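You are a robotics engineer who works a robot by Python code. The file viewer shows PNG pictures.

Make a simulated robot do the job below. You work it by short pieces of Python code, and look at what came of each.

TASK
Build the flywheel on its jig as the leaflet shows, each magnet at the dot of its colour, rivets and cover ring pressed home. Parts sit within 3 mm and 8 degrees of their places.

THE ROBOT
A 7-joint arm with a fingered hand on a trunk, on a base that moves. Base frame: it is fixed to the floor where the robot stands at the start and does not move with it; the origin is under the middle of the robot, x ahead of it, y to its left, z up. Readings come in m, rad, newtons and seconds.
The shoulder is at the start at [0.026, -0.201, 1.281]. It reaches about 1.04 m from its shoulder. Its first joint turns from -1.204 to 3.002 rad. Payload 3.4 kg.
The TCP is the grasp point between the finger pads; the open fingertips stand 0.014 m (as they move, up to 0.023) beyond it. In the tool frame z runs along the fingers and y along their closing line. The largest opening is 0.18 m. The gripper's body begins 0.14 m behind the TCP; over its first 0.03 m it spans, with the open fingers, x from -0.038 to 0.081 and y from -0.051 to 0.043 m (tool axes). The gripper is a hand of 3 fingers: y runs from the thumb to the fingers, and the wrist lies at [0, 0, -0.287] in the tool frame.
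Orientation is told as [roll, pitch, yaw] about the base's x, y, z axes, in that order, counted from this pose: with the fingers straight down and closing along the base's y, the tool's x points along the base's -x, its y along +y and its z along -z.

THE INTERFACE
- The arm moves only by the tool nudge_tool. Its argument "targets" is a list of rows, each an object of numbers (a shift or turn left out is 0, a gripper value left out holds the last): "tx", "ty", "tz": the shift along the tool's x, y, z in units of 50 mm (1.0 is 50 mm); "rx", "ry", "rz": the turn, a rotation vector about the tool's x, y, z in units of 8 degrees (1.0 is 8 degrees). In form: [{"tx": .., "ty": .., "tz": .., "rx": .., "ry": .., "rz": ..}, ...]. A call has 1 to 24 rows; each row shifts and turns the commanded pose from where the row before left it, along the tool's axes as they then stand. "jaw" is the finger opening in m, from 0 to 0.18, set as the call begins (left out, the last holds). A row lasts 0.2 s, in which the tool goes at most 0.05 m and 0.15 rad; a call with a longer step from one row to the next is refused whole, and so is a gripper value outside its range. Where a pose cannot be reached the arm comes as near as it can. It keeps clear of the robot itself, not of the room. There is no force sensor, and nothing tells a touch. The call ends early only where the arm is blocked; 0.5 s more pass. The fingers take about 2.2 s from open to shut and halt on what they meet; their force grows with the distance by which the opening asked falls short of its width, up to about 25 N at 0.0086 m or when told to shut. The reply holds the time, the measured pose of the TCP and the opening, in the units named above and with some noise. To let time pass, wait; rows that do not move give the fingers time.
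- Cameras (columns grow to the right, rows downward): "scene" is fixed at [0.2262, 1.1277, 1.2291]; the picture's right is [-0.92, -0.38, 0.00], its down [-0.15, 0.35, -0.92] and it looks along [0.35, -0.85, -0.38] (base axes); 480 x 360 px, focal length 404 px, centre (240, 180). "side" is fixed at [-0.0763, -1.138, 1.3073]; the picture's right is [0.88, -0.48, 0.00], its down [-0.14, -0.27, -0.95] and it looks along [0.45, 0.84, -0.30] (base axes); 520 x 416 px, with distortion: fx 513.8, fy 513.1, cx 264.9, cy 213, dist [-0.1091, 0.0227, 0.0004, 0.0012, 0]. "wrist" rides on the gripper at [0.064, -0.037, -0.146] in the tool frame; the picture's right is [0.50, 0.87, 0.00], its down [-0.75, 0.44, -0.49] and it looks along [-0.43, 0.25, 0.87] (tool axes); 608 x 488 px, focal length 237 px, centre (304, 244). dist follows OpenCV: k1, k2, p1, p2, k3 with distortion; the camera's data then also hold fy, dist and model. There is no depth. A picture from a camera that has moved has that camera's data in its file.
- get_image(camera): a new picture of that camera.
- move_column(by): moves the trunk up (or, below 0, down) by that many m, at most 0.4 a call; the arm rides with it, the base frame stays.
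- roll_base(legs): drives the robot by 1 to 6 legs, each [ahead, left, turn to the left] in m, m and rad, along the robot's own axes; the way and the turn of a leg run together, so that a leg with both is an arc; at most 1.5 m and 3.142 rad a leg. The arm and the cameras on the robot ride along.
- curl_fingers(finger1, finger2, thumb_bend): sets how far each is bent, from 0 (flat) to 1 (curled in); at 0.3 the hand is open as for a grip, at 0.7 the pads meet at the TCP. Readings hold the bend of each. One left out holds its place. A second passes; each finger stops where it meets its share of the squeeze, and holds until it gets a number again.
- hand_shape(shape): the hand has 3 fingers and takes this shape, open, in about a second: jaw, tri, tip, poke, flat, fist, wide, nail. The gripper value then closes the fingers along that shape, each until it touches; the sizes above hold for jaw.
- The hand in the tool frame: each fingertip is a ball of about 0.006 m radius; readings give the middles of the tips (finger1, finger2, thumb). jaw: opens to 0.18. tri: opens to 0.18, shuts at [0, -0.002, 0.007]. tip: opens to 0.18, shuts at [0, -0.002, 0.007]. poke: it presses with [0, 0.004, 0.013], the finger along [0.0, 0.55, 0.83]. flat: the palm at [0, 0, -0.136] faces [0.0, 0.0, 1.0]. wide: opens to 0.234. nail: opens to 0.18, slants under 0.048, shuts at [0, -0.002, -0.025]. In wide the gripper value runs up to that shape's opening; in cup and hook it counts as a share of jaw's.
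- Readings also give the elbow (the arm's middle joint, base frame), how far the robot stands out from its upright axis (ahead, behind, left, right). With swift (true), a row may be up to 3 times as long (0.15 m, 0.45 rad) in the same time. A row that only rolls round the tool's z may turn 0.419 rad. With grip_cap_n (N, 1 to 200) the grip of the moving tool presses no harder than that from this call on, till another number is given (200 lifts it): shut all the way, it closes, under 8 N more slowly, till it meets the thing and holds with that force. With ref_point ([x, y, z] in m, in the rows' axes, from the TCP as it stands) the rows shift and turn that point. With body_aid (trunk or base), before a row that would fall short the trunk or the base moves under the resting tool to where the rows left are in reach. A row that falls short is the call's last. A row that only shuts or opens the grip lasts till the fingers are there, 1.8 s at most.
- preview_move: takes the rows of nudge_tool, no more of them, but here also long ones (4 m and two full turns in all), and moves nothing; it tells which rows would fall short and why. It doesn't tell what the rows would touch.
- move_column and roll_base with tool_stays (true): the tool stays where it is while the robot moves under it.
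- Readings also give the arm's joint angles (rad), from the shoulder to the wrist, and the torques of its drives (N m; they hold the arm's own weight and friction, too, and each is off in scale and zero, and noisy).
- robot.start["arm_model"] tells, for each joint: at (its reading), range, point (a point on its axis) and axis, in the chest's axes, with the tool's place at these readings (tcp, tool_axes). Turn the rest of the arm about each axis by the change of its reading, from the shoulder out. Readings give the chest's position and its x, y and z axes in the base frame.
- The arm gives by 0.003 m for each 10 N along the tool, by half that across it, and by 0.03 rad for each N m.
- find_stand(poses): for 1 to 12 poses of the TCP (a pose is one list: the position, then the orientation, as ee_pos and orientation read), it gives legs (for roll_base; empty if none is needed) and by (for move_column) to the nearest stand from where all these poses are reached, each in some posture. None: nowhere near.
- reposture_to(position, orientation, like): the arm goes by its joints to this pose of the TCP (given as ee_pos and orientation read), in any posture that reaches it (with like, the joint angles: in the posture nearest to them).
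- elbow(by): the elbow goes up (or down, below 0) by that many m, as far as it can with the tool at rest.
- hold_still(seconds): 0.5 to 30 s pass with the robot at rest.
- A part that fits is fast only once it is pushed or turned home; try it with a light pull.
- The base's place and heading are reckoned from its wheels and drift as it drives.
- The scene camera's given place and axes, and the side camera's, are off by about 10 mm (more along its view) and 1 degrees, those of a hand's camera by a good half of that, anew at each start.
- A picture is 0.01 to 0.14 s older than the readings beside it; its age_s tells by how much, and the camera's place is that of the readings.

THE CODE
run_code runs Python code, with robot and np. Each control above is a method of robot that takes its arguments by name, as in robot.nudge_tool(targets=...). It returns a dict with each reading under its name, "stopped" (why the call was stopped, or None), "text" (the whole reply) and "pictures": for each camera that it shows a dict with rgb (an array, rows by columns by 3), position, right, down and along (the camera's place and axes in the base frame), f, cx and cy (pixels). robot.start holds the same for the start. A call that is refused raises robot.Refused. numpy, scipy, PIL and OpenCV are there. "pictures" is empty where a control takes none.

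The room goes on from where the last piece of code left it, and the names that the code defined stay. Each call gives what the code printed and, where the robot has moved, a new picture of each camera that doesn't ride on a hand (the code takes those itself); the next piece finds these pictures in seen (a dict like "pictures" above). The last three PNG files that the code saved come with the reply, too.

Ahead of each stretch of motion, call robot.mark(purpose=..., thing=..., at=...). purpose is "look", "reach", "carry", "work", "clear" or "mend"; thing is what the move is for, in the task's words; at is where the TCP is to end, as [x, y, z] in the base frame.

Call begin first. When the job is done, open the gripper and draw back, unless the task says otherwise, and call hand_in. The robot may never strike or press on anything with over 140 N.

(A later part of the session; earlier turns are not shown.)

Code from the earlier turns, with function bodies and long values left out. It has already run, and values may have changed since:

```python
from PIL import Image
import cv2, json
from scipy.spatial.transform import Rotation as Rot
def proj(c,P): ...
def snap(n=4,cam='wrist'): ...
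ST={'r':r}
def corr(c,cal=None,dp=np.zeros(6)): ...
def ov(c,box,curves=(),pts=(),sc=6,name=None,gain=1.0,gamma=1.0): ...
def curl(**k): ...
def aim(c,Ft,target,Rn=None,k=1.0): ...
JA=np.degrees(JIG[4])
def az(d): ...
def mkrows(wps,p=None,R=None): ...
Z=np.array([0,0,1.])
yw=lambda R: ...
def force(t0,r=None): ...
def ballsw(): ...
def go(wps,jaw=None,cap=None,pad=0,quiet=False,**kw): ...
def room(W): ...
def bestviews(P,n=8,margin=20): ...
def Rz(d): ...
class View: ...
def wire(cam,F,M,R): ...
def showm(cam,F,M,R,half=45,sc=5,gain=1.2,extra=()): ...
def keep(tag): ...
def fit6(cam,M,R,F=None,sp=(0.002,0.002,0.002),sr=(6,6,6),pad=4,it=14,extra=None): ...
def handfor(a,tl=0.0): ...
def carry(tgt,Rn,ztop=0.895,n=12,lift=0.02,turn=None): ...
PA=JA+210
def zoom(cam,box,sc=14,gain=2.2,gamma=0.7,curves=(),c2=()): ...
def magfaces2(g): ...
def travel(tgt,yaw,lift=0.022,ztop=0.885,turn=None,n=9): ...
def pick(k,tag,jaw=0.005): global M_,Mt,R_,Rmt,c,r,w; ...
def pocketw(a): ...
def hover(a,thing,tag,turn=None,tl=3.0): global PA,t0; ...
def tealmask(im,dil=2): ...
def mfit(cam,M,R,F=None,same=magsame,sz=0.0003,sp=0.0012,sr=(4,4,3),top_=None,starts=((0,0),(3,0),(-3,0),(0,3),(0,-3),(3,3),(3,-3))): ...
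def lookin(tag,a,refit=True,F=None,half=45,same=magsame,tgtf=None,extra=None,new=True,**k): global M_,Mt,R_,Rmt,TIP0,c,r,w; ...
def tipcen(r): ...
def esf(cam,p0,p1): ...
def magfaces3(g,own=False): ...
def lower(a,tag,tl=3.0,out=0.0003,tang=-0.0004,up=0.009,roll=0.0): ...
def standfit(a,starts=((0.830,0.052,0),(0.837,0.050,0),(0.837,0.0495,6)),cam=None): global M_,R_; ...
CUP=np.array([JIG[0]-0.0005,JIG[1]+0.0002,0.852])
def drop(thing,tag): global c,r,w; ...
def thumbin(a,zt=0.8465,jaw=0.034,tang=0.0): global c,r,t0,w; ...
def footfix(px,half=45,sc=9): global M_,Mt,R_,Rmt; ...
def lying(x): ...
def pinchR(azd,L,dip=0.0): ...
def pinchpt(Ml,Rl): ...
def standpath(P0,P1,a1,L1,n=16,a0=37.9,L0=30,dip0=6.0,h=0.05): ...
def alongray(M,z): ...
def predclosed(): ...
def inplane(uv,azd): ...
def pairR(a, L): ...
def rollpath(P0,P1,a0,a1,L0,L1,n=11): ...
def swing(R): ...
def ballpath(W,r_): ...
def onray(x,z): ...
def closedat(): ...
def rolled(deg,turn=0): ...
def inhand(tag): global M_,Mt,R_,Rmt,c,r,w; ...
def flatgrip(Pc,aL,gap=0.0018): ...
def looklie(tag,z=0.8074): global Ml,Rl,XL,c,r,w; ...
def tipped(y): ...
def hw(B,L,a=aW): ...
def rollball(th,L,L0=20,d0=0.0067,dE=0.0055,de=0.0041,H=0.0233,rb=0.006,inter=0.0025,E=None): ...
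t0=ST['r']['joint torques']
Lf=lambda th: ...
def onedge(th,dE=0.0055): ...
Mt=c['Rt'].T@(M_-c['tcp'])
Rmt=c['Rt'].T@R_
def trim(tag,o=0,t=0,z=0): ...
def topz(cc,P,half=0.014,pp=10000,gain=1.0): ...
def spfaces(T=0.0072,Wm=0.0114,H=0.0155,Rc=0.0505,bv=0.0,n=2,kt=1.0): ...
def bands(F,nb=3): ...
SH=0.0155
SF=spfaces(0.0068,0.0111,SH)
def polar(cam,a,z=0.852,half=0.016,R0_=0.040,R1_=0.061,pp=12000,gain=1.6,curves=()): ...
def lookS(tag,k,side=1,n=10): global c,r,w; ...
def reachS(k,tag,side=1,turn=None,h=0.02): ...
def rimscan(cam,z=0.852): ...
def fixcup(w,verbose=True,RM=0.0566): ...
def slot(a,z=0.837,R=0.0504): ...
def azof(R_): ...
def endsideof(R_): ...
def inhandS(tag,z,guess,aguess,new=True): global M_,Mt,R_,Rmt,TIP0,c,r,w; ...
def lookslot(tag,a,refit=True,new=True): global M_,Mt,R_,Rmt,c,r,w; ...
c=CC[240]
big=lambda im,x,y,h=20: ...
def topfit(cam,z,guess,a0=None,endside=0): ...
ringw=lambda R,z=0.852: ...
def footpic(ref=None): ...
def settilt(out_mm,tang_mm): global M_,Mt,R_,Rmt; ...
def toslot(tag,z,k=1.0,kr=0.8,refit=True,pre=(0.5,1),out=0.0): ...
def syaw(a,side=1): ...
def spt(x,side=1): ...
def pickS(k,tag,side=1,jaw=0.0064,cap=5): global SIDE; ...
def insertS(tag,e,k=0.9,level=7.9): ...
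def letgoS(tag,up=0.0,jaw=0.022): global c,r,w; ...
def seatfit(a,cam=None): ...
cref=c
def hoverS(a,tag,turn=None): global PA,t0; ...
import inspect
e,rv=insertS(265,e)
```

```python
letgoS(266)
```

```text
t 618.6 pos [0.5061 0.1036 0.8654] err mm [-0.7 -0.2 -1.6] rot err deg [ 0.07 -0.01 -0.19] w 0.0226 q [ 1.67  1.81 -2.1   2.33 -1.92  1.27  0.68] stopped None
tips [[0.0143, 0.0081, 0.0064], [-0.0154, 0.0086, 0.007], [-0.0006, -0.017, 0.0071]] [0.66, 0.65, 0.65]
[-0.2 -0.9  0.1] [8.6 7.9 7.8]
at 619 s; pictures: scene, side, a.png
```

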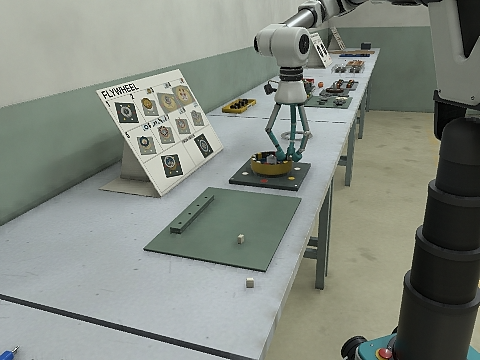

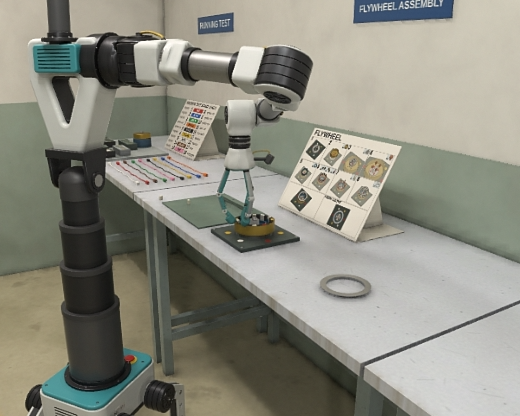

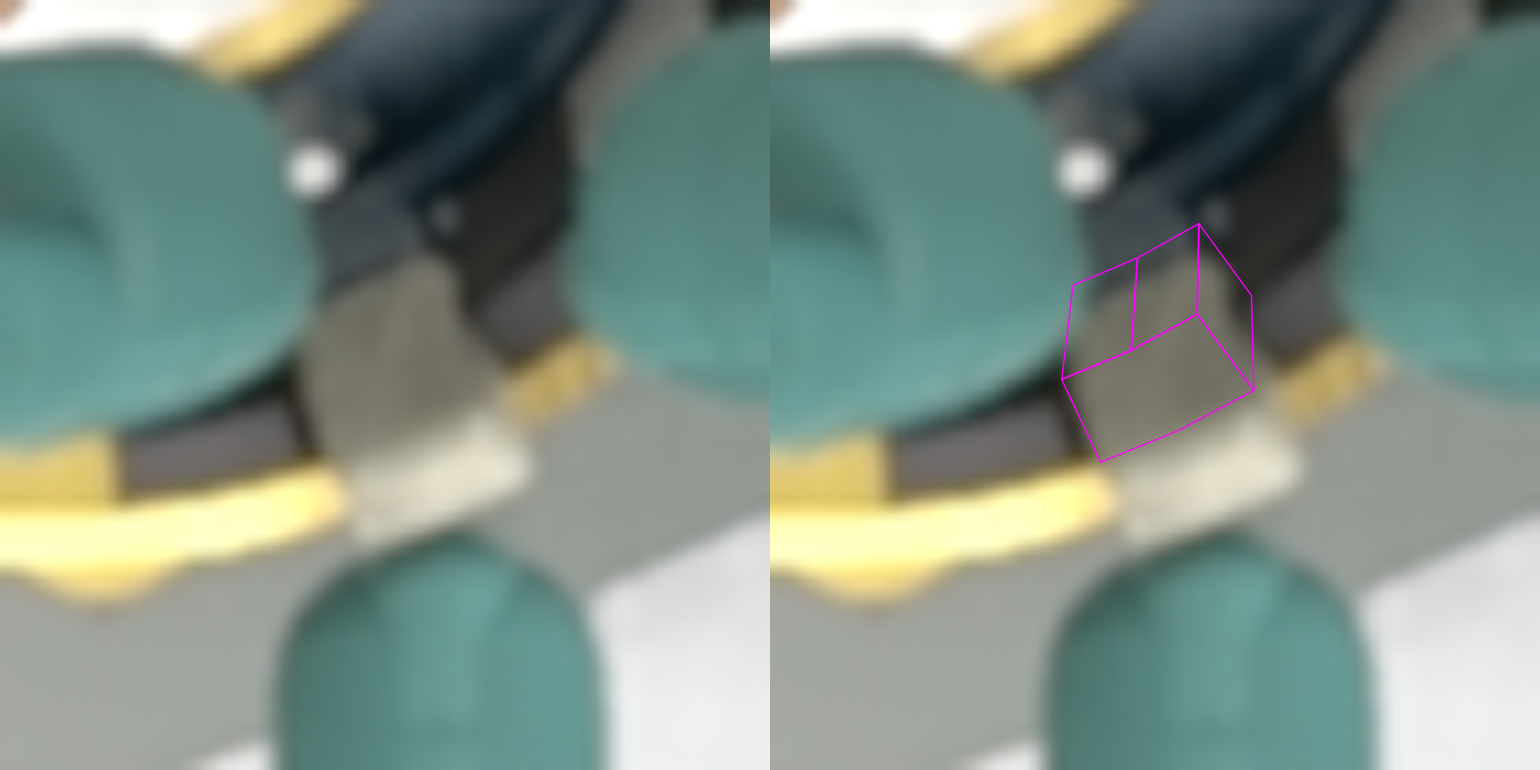

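```python
w=snap(30);c=fixcup(w,False);keep(267)
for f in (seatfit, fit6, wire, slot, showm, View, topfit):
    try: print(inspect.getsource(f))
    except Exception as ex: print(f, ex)
print(SF, SH)
b=(280,205,330,255)
Image.fromarray(np.hstack([zoom(c,b,16,1.3),zoom(c,b,16,2.4)])).save('a.png')
```

```text
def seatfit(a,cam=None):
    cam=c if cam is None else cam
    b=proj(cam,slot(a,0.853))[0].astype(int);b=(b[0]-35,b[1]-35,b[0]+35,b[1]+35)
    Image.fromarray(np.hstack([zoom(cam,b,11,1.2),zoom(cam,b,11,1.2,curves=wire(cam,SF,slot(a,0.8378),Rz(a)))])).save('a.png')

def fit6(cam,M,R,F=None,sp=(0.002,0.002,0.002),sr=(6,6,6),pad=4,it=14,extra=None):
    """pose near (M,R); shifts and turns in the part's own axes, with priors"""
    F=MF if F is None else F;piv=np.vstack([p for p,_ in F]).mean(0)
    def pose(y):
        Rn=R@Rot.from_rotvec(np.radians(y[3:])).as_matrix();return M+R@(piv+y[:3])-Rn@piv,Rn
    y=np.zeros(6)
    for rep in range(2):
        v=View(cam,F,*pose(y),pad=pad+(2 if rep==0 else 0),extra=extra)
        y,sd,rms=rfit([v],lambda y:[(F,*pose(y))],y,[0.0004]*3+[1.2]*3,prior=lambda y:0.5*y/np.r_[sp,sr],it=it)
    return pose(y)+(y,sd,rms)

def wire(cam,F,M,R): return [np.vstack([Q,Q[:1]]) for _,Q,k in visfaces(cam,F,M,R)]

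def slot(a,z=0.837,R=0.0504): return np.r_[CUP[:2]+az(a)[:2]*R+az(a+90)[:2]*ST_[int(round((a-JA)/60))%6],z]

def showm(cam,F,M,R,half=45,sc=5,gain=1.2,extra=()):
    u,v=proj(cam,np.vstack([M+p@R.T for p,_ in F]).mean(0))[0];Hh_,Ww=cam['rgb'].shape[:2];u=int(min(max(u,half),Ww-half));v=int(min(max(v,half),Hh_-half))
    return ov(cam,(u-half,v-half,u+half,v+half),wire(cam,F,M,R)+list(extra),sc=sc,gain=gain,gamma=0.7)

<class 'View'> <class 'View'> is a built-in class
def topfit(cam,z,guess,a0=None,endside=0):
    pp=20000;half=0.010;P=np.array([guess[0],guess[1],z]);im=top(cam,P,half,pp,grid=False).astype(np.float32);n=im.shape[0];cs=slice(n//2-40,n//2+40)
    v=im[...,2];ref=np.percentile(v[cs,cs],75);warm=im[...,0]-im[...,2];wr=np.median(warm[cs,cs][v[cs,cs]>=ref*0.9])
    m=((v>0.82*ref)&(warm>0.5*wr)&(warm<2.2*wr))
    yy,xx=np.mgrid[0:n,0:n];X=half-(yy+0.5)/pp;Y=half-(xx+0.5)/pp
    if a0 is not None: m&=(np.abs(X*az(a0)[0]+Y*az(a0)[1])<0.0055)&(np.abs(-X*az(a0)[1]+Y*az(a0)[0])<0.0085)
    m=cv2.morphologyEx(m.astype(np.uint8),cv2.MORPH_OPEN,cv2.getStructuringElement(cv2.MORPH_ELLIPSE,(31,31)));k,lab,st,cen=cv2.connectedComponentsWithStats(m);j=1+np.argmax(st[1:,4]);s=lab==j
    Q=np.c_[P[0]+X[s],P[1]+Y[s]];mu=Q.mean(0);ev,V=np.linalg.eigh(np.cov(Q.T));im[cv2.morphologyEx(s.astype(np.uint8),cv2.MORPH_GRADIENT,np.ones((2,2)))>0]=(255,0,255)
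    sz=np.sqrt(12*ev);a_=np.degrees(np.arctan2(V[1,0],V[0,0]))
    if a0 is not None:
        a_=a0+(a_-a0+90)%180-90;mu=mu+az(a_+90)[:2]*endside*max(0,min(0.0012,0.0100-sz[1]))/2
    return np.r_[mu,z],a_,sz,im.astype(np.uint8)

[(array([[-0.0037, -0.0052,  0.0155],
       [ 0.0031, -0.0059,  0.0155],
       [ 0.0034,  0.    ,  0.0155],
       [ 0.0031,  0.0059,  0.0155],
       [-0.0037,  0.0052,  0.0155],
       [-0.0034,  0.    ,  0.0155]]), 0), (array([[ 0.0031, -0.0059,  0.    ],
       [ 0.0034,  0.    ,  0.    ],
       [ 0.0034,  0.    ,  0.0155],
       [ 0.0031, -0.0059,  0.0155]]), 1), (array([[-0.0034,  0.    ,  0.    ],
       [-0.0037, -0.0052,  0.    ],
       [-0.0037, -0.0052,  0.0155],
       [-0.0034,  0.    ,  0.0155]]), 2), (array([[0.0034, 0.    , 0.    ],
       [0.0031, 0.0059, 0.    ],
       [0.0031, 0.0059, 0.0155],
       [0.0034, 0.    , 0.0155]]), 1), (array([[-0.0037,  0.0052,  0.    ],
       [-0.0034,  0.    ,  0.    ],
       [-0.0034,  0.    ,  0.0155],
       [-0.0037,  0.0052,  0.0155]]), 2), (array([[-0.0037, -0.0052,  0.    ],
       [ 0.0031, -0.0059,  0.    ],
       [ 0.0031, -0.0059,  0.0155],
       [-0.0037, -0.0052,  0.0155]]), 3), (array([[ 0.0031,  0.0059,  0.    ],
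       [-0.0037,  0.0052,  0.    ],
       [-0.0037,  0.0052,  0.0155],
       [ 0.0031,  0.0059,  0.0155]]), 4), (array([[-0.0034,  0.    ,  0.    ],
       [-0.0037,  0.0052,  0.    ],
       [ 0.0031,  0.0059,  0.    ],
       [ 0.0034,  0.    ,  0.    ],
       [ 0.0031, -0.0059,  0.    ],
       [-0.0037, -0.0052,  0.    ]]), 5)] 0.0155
at 619 s; pictures: a.png
```

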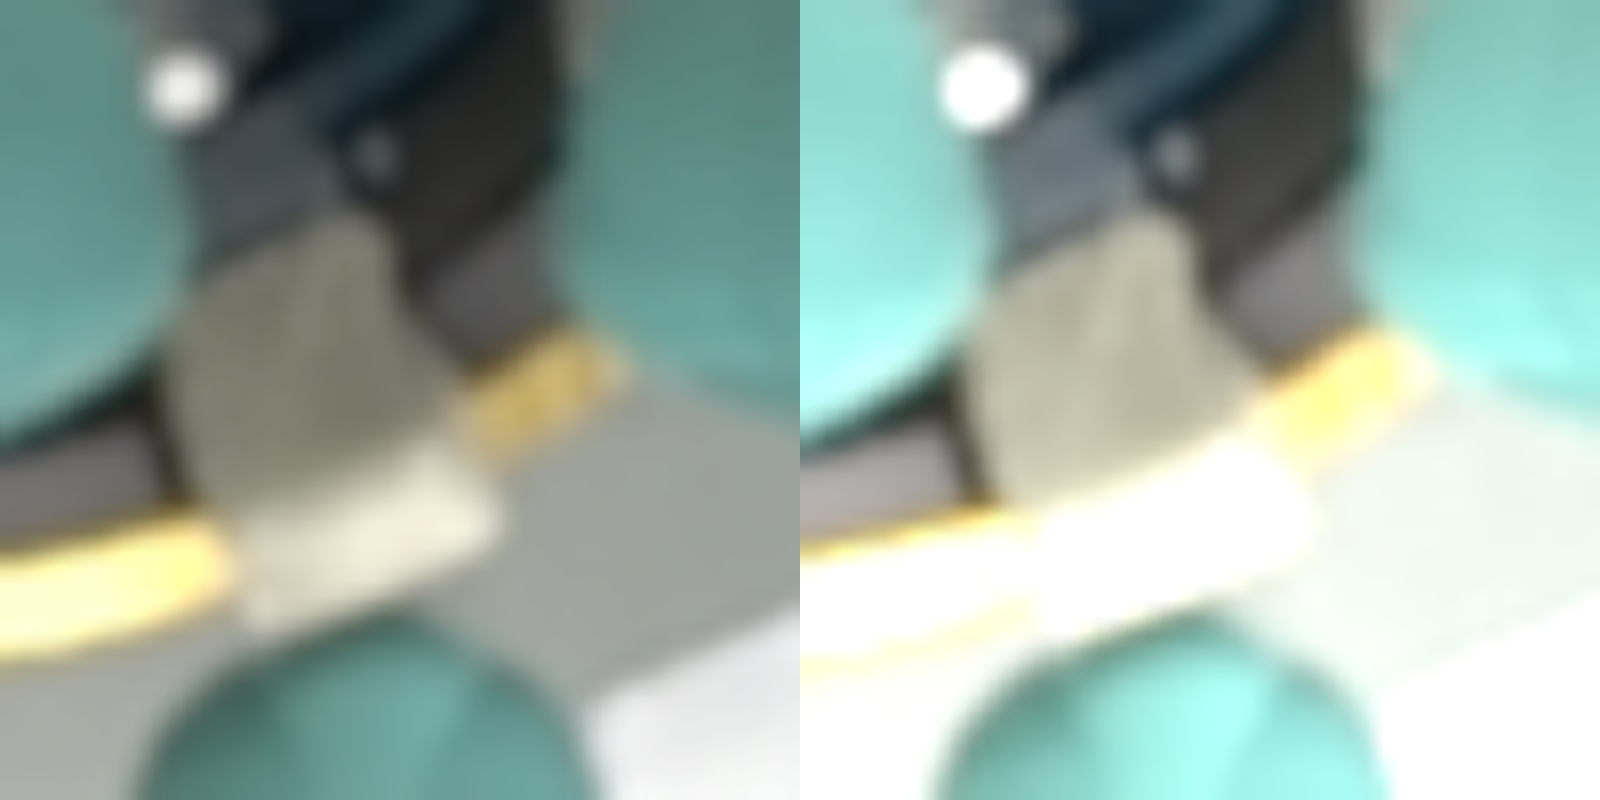

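```python
ims=[]
for tl,o,z in ((8,-1.0,0.8468),(15,-1.5,0.8465),(22,-2,0.846)):
    Rg=Rz(PA)@Rot.from_rotvec([0,np.radians(tl),0]).as_matrix();Mg=slot(PA,z)+az(PA)*o/1000
    M1,R1,y,sd,rms=fit6(c,Mg,Rg,F=SF,sp=(0.002,0.002,0.0008),sr=(8,8,8),pad=2)
    print(((M1-slot(PA))@Rz(PA)*1000).round(1),np.degrees(Rot.from_matrix(Rz(PA).T@R1).as_rotvec()).round(1),round(rms,2))
    b=(284,210,320,252)
    ims.append(np.vstack([zoom(c,b,12,1.3,curves=wire(c,SF,Mg,Rg)),zoom(c,b,12,1.3,curves=wire(c,SF,M1,R1))]))
Image.fromarray(np.hstack(ims)).save('a.png')
print((ballsw()-slot(PA,0.852))@Rz(PA)*1000)
for n in ('scene','side'):
    cam=snap(12,n);globals()['v_'+n]=cam
u=proj(v_scene,slot(PA,0.855))[0].astype(int);u2=proj(v_side,slot(PA,0.855))[0].astype(int)
Image.fromarray(np.hstack([zoom(v_scene,(u[0]-25,u[1]-25,u[0]+25,u[1]+25),14,1.4),zoom(v_side,(u2[0]-25,u2[1]-25,u2[0]+25,u2[1]+25),14,1.4)])).save('b.png')
```

```text
[-5.5 -0.1  9.1] [-6.4 37.9 -7.3] 6.75
[-6.5  0.6 11.1] [-6.5 38.  -7.6] 6.84
[-3.   0.7 11.4] [ -8.9  23.4 -11.7] 6.29
[[ -2.2992  21.7392   8.572 ]
 [ 13.971   -3.1032   7.8746]
 [-15.5724  -4.2598   7.8262]]
at 619 s; pictures: a.png, b.png
```

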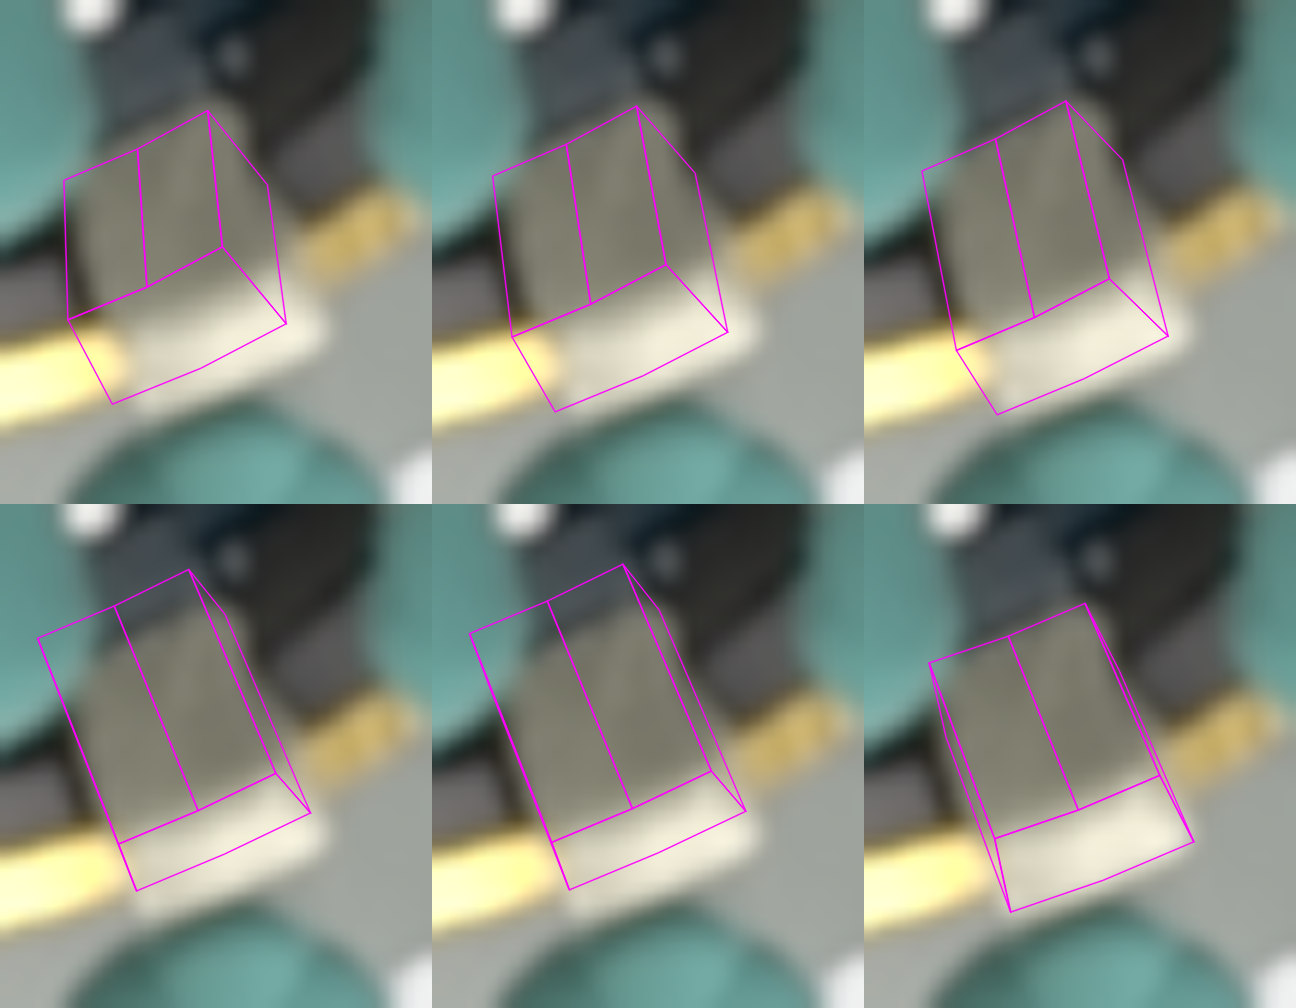

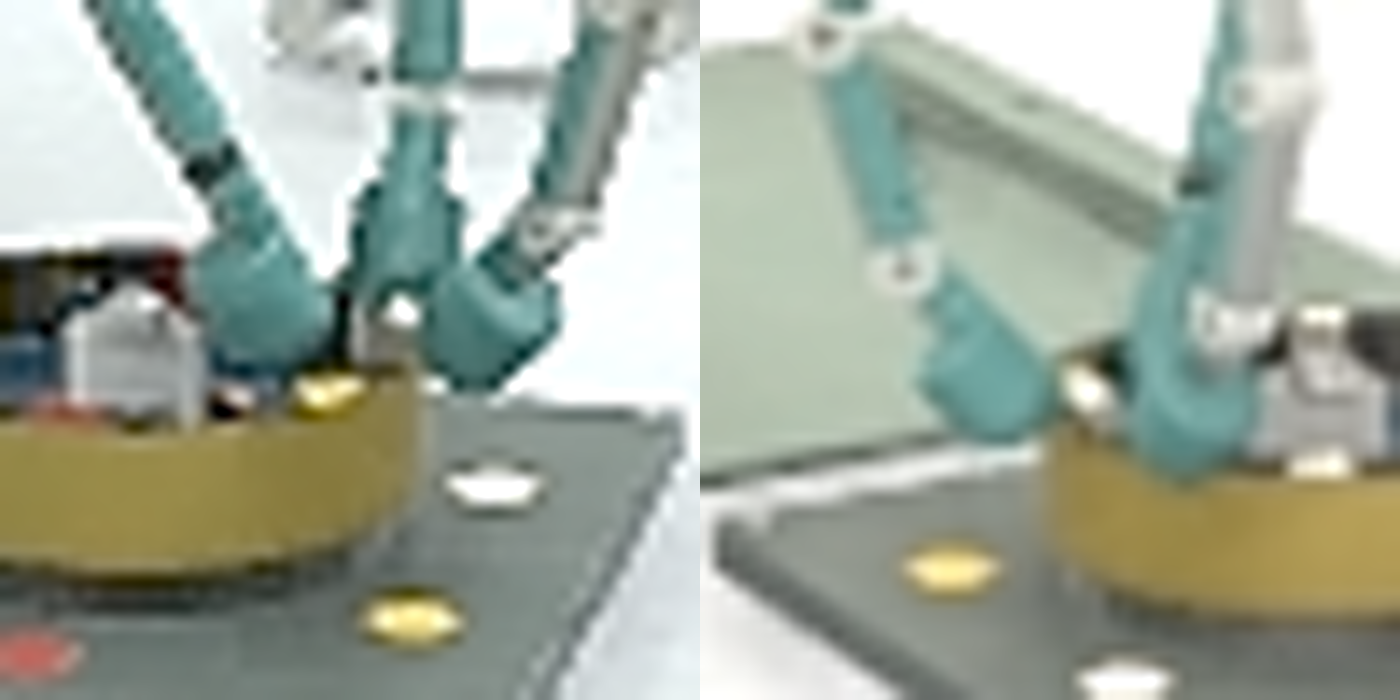

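```python
pE=ST['p'].copy()
robot.mark(purpose='mend',thing='spacer',at=list(pE+az(PA)*0.0014))
go([(pE+az(PA)*0.0036,None)],jaw=0.0064,cap=5,pad=5)
w=snap(12);r=ST['r'];c=fixcup(w,False);keep(268)
print(((ballsw()-slot(PA,0.852))@Rz(PA)*1000).round(1),(force(t0)@Rz(PA)).round(1))
b=(280,200,330,255)
Image.fromarray(np.hstack([zoom(c,b,14,1.3),zoom(c,b,14,1.3,curves=wire(c,SF,c['tcp']+c['Rt']@Mt,c['Rt']@Rmt),c2=[ringw(0.0547),ringw(0.0585)])])).save('a.png')
```

```text
t 620.3 pos [0.5031 0.1042 0.8674] err mm [-0.1  0.5  0.4] rot err deg [ 0.07 -0.01 -0.19] w 0.011 q [ 1.66  1.81 -2.1   2.34 -1.92  1.27  0.69] stopped None
[[ 3.8 11.8  8.3]
 [10.3  2.6  8.7]
 [-6.2 -0.9  9. ]] [ 0.1 -0.1  0.1]
at 620 s; pictures: scene, side, a.png
```

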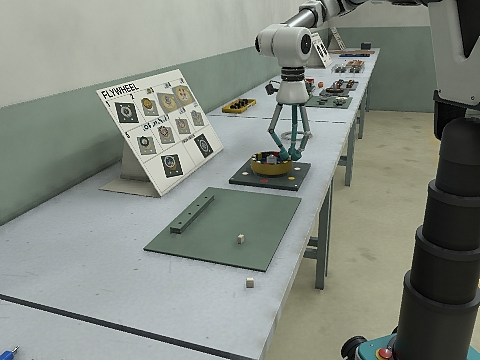

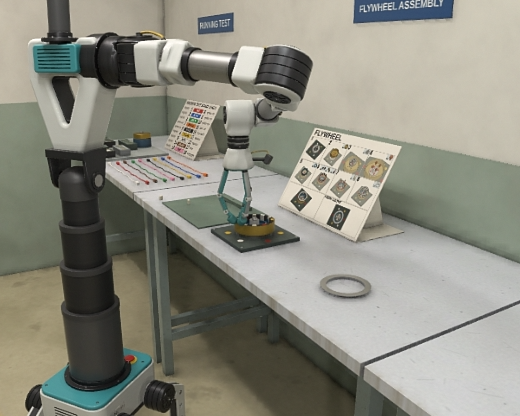

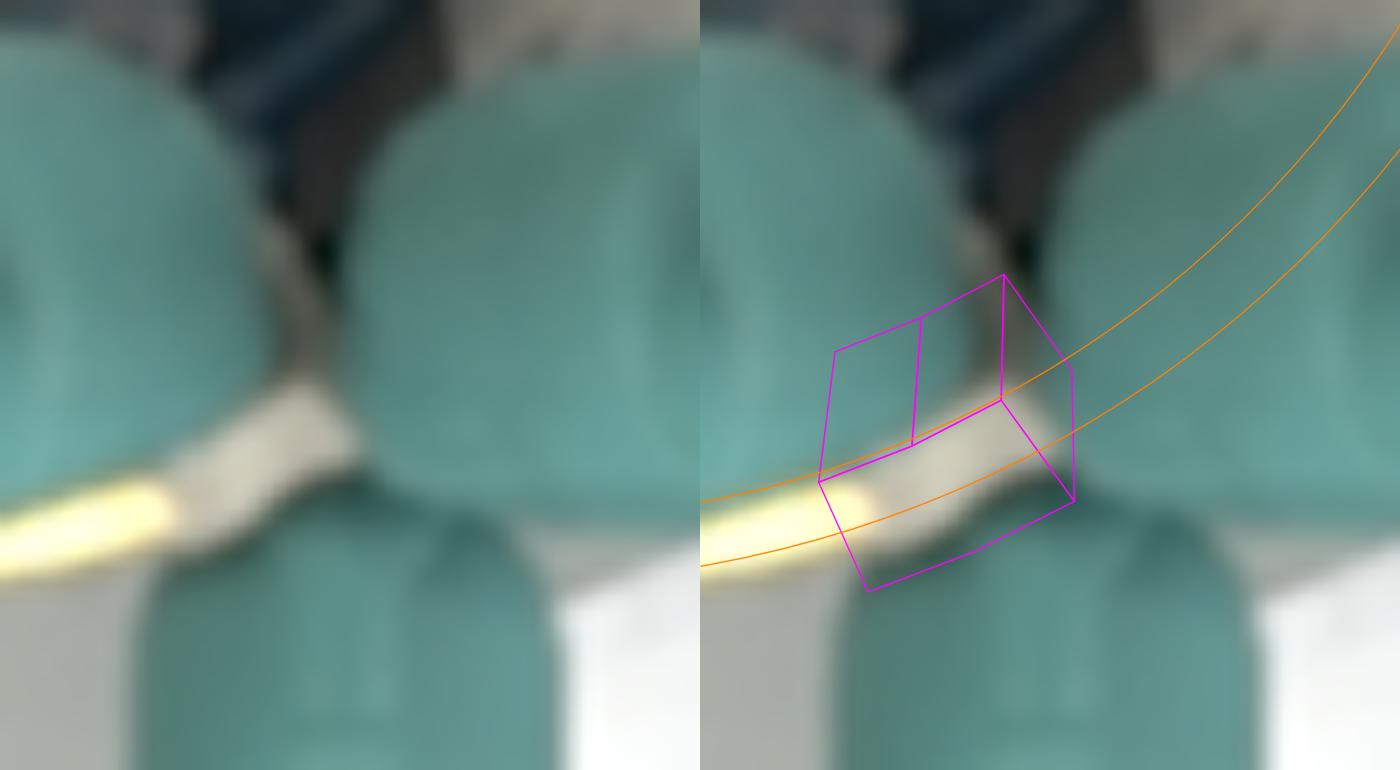

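```python
def leanpose(th,s,tang=0.5,gap=0.0,turn=0):
    # outer face on the rim's corner, s = length of the face below the corner
    t=np.radians(th);xo=np.array([np.cos(t),0,-np.sin(t)]);zo=np.array([np.sin(t),0,np.cos(t)])
    Ml=np.array([4.0-gap,tang,0])-3.4*xo-s*zo
    return slot(PA,0.852)+Rz(PA)@Ml/1000,Rz(PA+turn)@Rot.from_rotvec([0,t,0]).as_matrix()
w=snap(30);c=fixcup(w,False);keep(268)
b=(286,208,314,244)
rows_=[]
for cam in (c267,c):
    ims=[zoom(cam,b,10,1.5)]
    for th,s,g in ((20,7,0),(28,7,0),(35,7,0),(28,7,2),(20,7,2)):
        ims.append(zoom(cam,b,10,1.5,curves=wire(cam,SF,*leanpose(th,s,1.0,g))))
    rows_.append(np.hstack(ims))
Image.fromarray(np.vstack(rows_)).save('a.png')
for n in ('scene','side'):
    cam=snap(20,n);globals()['v2_'+n]=cam
u=proj(v_scene,slot(PA,0.855))[0].astype(int);u2=proj(v_side,slot(PA,0.855))[0].astype(int)
Image.fromarray(np.hstack([zoom(v2_scene,(u[0]-25,u[1]-25,u[0]+25,u[1]+25),14,1.4),zoom(v2_side,(u2[0]-25,u2[1]-25,u2[0]+25,u2[1]+25),14,1.4)])).save('b.png')
```

```text
at 620 s; pictures: a.png, b.png
```

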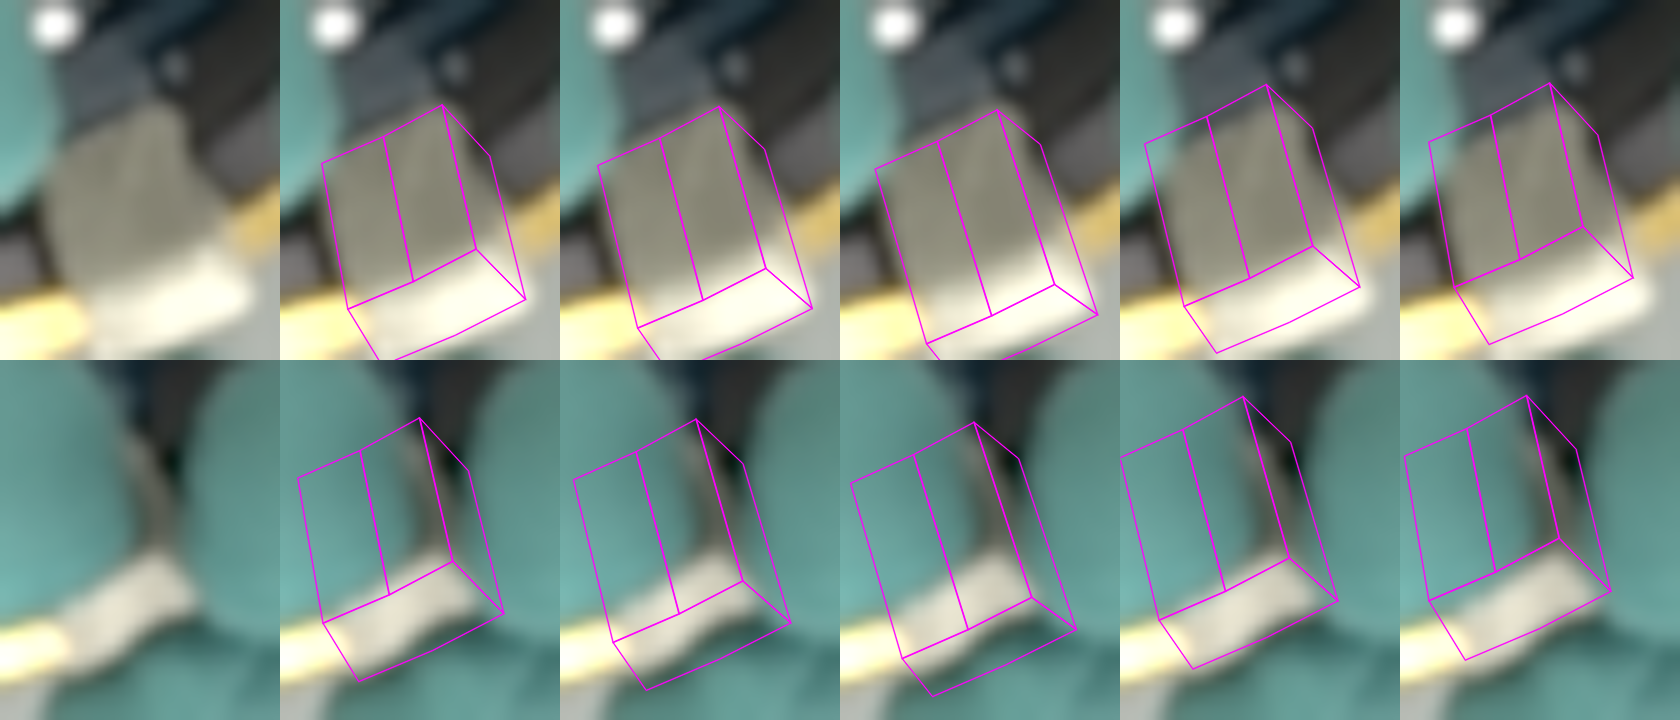

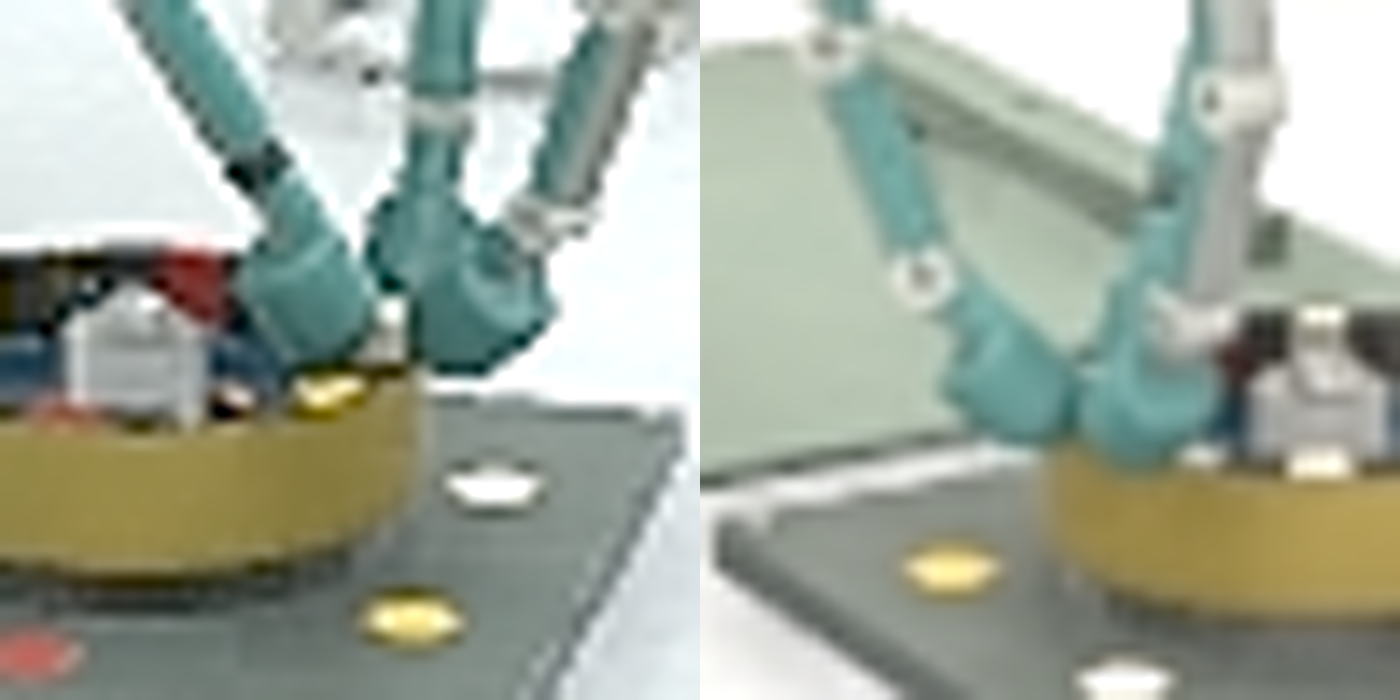

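```python
from scipy.optimize import least_squares
def cornerfit(cam,obs,M0,R0_,sp=(0.003,0.003,0.0008),sr=(15,15,15)):
    def pose(y): return M0+Rz(PA)@y[:3]/1000,Rot.from_rotvec(Rz(PA)@np.radians(y[3:])).as_matrix()@R0_
    def f(y):
        M,R=pose(y);return np.r_[np.concatenate([(proj(cam,M+R@np.array(p))[0]-np.array(u))/0.5 for p,u in obs]),y[:3]/1000/np.array(sp),y[3:]/np.array(sr)]
    s=least_squares(f,np.zeros(6));M,R=pose(s.x);print(((M-slot(PA,0.852))@Rz(PA)*1000).round(1),np.degrees(Rot.from_matrix(Rz(PA).T@R).as_rotvec()).round(1),s.fun.round(1));return M,R
M0_,R0_=leanpose(20,7,1.0,1)
obs=[((-0.0037,0.0052,0.0155),(301.8-.5,227.1-.5)),((0.0031,0.0059,0.0155),(305.9-.5,231.4-.5)),((0.0031,-0.0059,0.0155),(293.2-.5,240-.5)),((-0.0037,0.0052,0),(299.3-.5,215-.5))]
M1,R1=cornerfit(c,obs,M0_,R0_)
M2,R2=cornerfit(c,obs[:3],M0_,R0_)
b=(286,208,314,244)
Image.fromarray(np.hstack([zoom(c,b,18,1.7),zoom(c,b,18,1.7,curves=wire(c,SF,M1,R1)),zoom(c,b,18,1.7,curves=wire(c,SF,M2,R2))])).save('a.png')
for M,R in ((M1,R1),(M2,R2)): print(((ballsw()-M)@R*1000).round(1))
```

```text
[-1.1 -0.  -5.7] [-1.1 11.2  3.3] [-1.2 -1.4  2.2  2.  -0.5  0.2 -0.5 -0.8  0.5 -0.3 -0.4 -0.  -0.6  0.2]
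[-4.3 -2.2 -5.5] [-7.9 27.2  2.8] [-0.5  0.   1.2 -0.  -0.6  0.  -0.6 -1.1 -0.1 -0.5  0.5  0.3]
[[ 2.7 11.3 14.9]
 [ 8.4  1.8 16.4]
 [-7.9 -0.8 13.4]]
[[ 1.1 11.6 17.8]
 [ 6.5  1.9 19.8]
 [-8.3 -0.3 12.1]]
at 620 s; pictures: a.png
```

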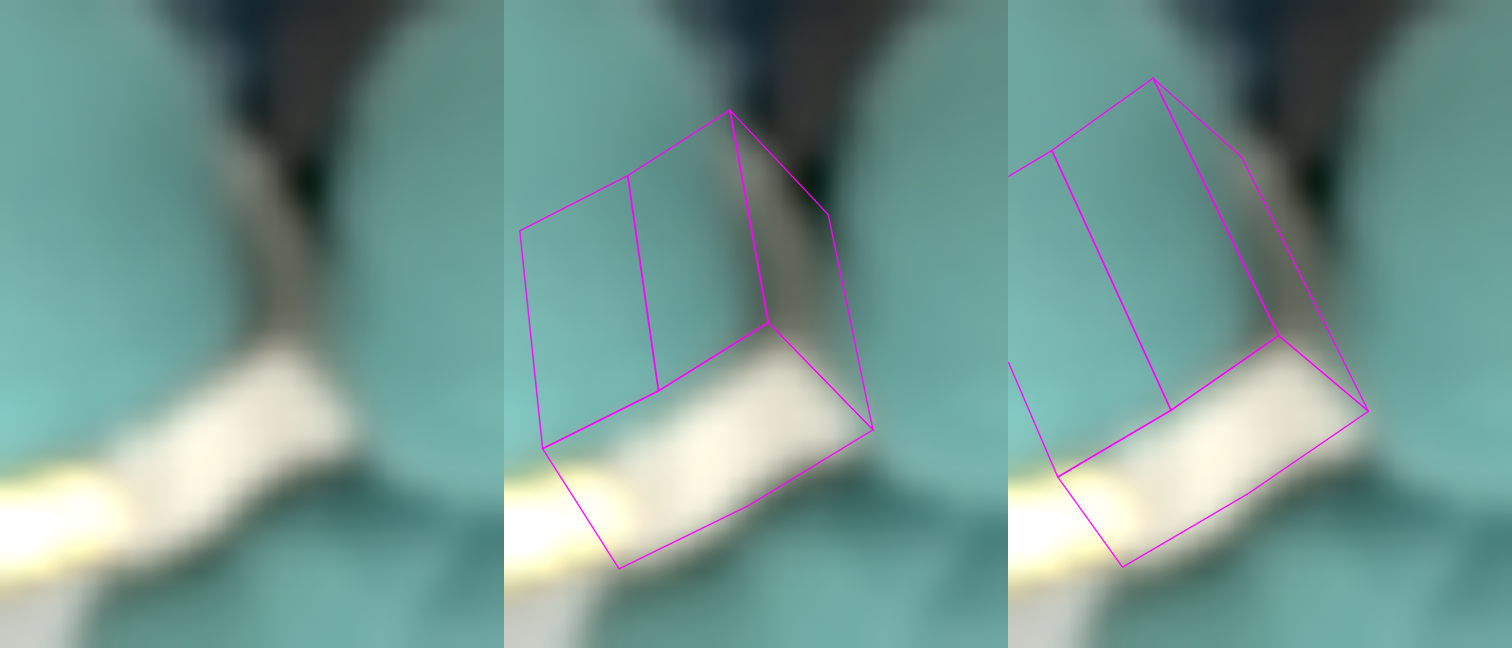

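```python
Ppin=np.r_[CUP[:2]+az(PA)[:2]*0.038,0.846]
print(bestviews(Ppin))
```

```text
[(0.092, 'w63', 578, 40), (0.102, 'w61', 554, 47), (0.121, 'w151', 63, 143), (0.121, 'w152', 67, 143), (0.121, 'w153', 67, 143), (0.123, 'w150', 70, 141), (0.135, 'w53', 462, 242), (0.137, 'w149', 93, 139)]
at 620 s; pictures: none, as the robot has not moved
```

```python
L=bestviews(Ppin,n=200)
print([(k,round(float(np.degrees(np.arcsin((corr(globals()[k])['position']-Ppin)[2]/np.linalg.norm(corr(globals()[k])['position']-Ppin)))))) for d,k,u,v in L if k[1:].isdigit() and int(k[1:])>145][:90])
def circ(P,R_): 
    t=np.linspace(0,2*np.pi,25);return P+np.c_[np.cos(t),np.sin(t),0*t]*R_
def tabq(a,z,R1=0.044,R2=0.046,h=0.004): return np.array([np.r_[CUP[:2],z]+az(a)*R+az(a+90)*t for R,t in ((R1,-h),(R2,-h),(R2,h),(R1,h),(R1,-h))])
def viewz(P,keys,half=30,sc=9,cur=lambda:[]):
    ims=[]
    for k in keys:
        try: cc=fixcup(globals()[k],False)
        except Exception: cc=corr(globals()[k])
        u,v=proj(cc,P)[0];u=int(min(max(u,half),608-half));v=int(min(max(v,half),488-half))
        im=ov(cc,(u-half,v-half,u+half,v+half),cur(),sc=sc,gain=1.8,gamma=0.7);cv2.putText(im,k,(5,20),0,0.7,(255,0,0),2);ims.append(im)
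    return ims
cur=lambda:[circ(np.r_[Ppin[:2],0.846],0.002),tabq(PA,0.8475),ringw(0.0547)]
ims=viewz(Ppin+az(PA)*0.005,['w151','w149','w263','w267','w255','w245'],cur=cur)
Image.fromarray(np.vstack([np.hstack(ims[:3]),np.hstack(ims[3:])])).save('a.png')
```

```text
[('w151', 47), ('w152', 47), ('w153', 47), ('w150', 47), ('w149', 51), ('w202', 67), ('w203', 66), ('w204', 66), ('w210', 76), ('w209', 76), ('w186', 56), ('w187', 56), ('w208', 80), ('w201', 71), ('w232', 67), ('w233', 67), ('w234', 67), ('w184', 57), ('w182', 58), ('w183', 58), ('w185', 57), ('w197', 52), ('w195', 55), ('w196', 54), ('w146', 15), ('w147', 15), ('w177', 59), ('w156', 56), ('w176', 58), ('w243', 63), ('w244', 64), ('w175', 59), ('w242', 63), ('w268', 68), ('w194', 56), ('w265', 67), ('w266', 67), ('w267', 67), ('w192', 56), ('w193', 56), ('w231', 72), ('w155', 57), ('w173', 59), ('w174', 59), ('w172', 59), ('w241', 64), ('w181', 60), ('w157', 58), ('w240', 65), ('w264', 69), ('w263', 68), ('w166', 58), ('w167', 58), ('w148', 19), ('w154', 60), ('w165', 59), ('w191', 59), ('w171', 64), ('w164', 60), ('w163', 61), ('w162', 61), ('w158', 63), ('w169', 25), ('w170', 25), ('w258', 46), ('w259', 46), ('w252', 44), ('w257', 47), ('w251', 45), ('w249', 48), ('w256', 47), ('w250', 46), ('w168', 28), ('w180', 19), ('w179', 19), ('w189', 21), ('w190', 21), ('w178', 22), ('w224', 15), ('w225', 15), ('w219', 13), ('w220', 13), ('w223', 15), ('w226', 17), ('w188', 23), ('w221', 16), ('w230', 17), ('w229', 16)]
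no dots
at 620 s; pictures: a.png
```

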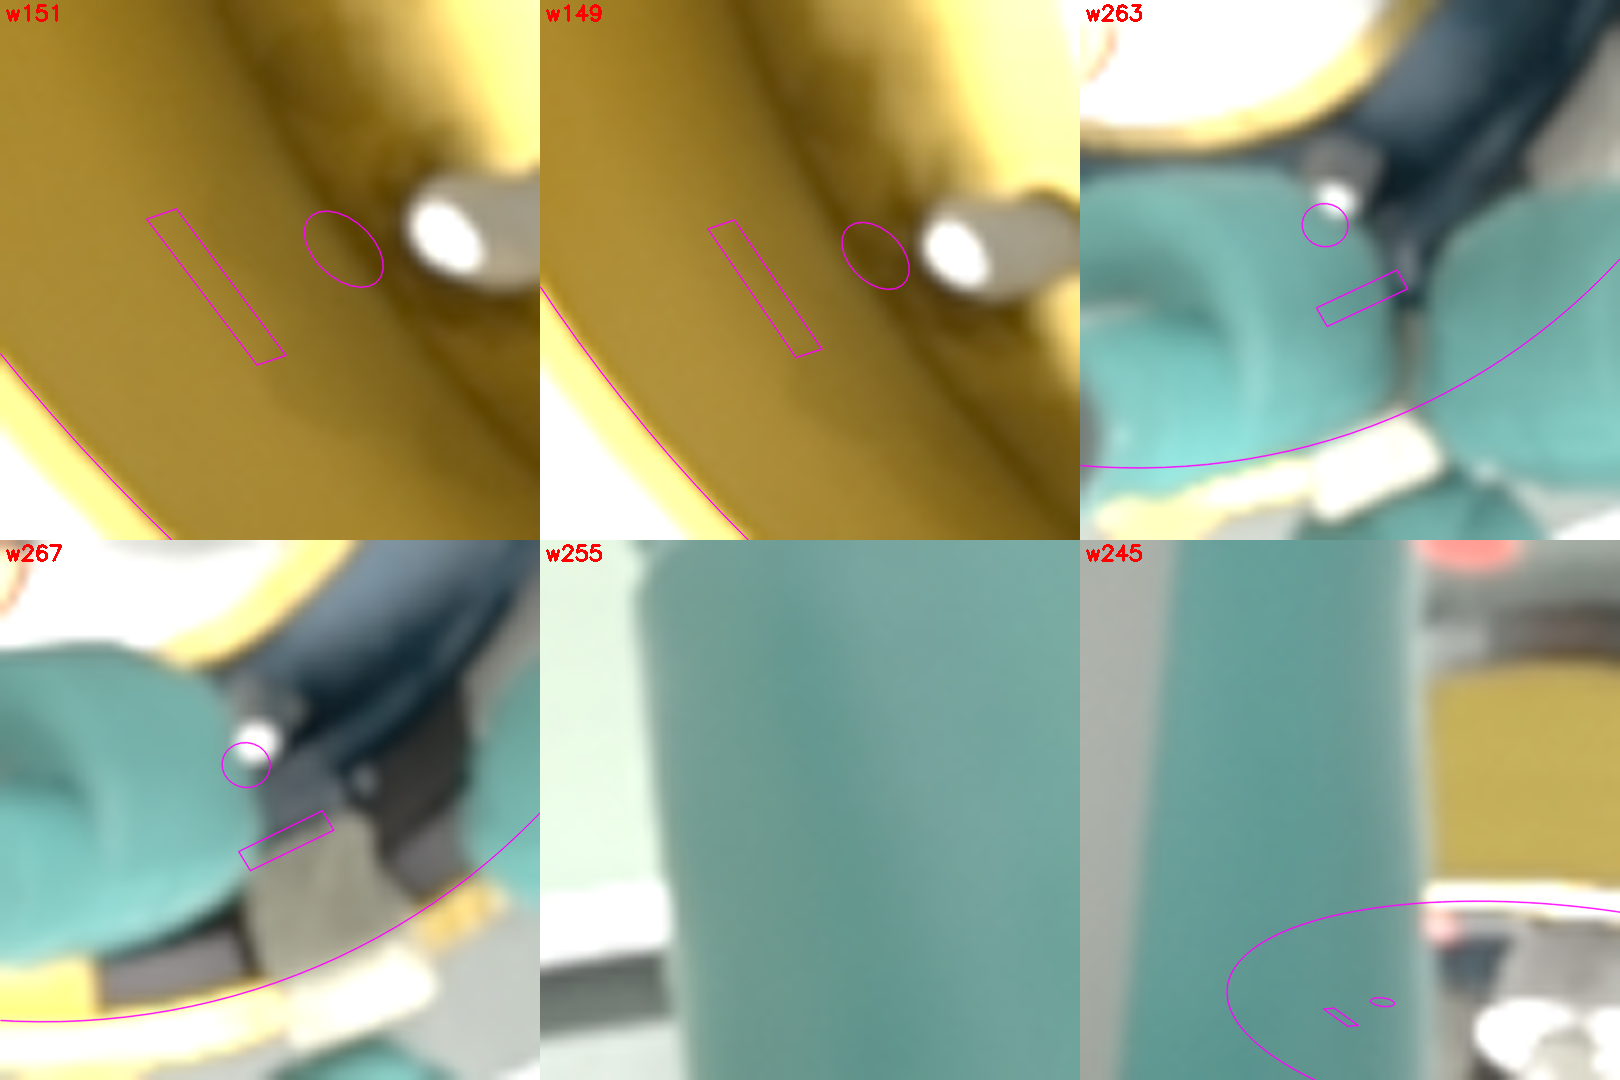

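```python
robot.mark(purpose='mend',thing='spacer',at=list(ST['p']-Z*0.006))
curl(finger1=0.55,finger2=0.55,thumb_bend=0.655)
w=snap(20);r=ST['r'];c=fixcup(w,False);keep(269)
print(((ballsw()-slot(PA,0.852))@Rz(PA)*1000).round(1),(force(t0)@Rz(PA)).round(1))
b=(284,205,318,248)
Image.fromarray(np.hstack([zoom(c,b,11,1.5)]+[zoom(c,b,11,1.5,curves=wire(c,SF,*leanpose(th,s,0.5,0))) for th,s in ((23,7.3),(32,8.3),(42,9.2))])).save('a.png')
```

```text
t 621.7 pos [0.5032 0.1043 0.8673] err mm [0.  0.6 0.3] rot err deg [ 0.07 -0.01 -0.19] w 0.0184 q [ 1.66  1.81 -2.1   2.34 -1.92  1.27  0.69] stopped None
tips [[0.0176, 0.0103, 0.0069], [-0.0177, 0.0108, 0.0076], [0.0005, -0.0173, 0.0067]] [0.64, 0.64, 0.65]
[[  1.7  25.7   9.2]
 [ 20.9  -3.9   8.6]
 [-12.5  -3.5   9.3]] [-0.  -0.1 -0.2]
at 622 s; pictures: scene, side, a.png
```

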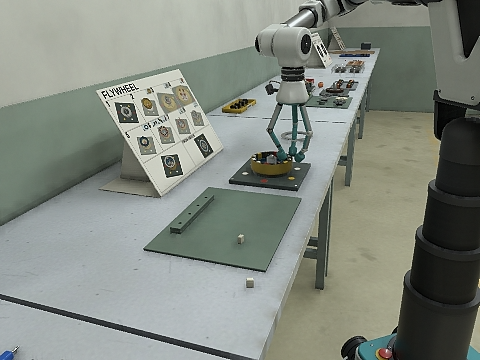

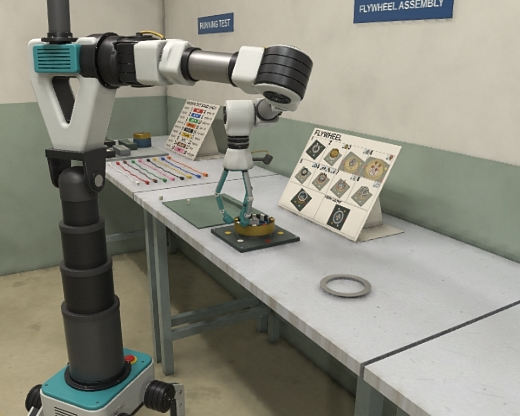

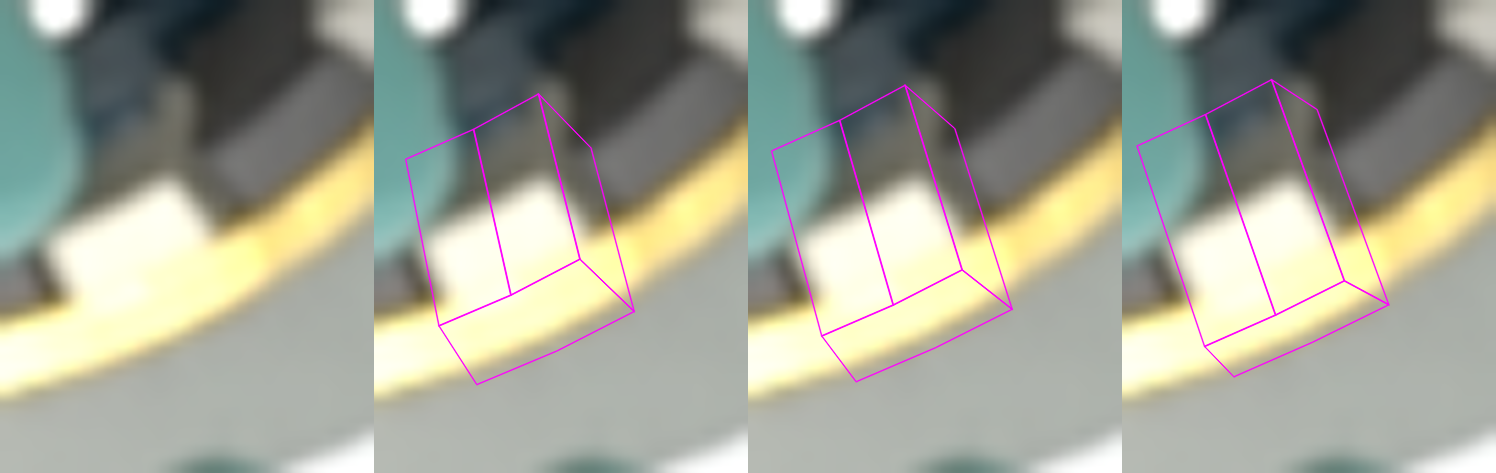

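```python
w=snap(20);c=fixcup(w,False);keep(270)
seatfit(PA)
Image.fromarray(np.hstack([polar(c,JA+60*k,z=0.8533,half=0.0125,gain=1.2) for k in range(6)])).save('b.png')
Image.fromarray(np.asarray(w['rgb']).astype(np.uint8)).save('c.png')
```

```text
at 622 s; pictures: a.png, b.png, c.png
```

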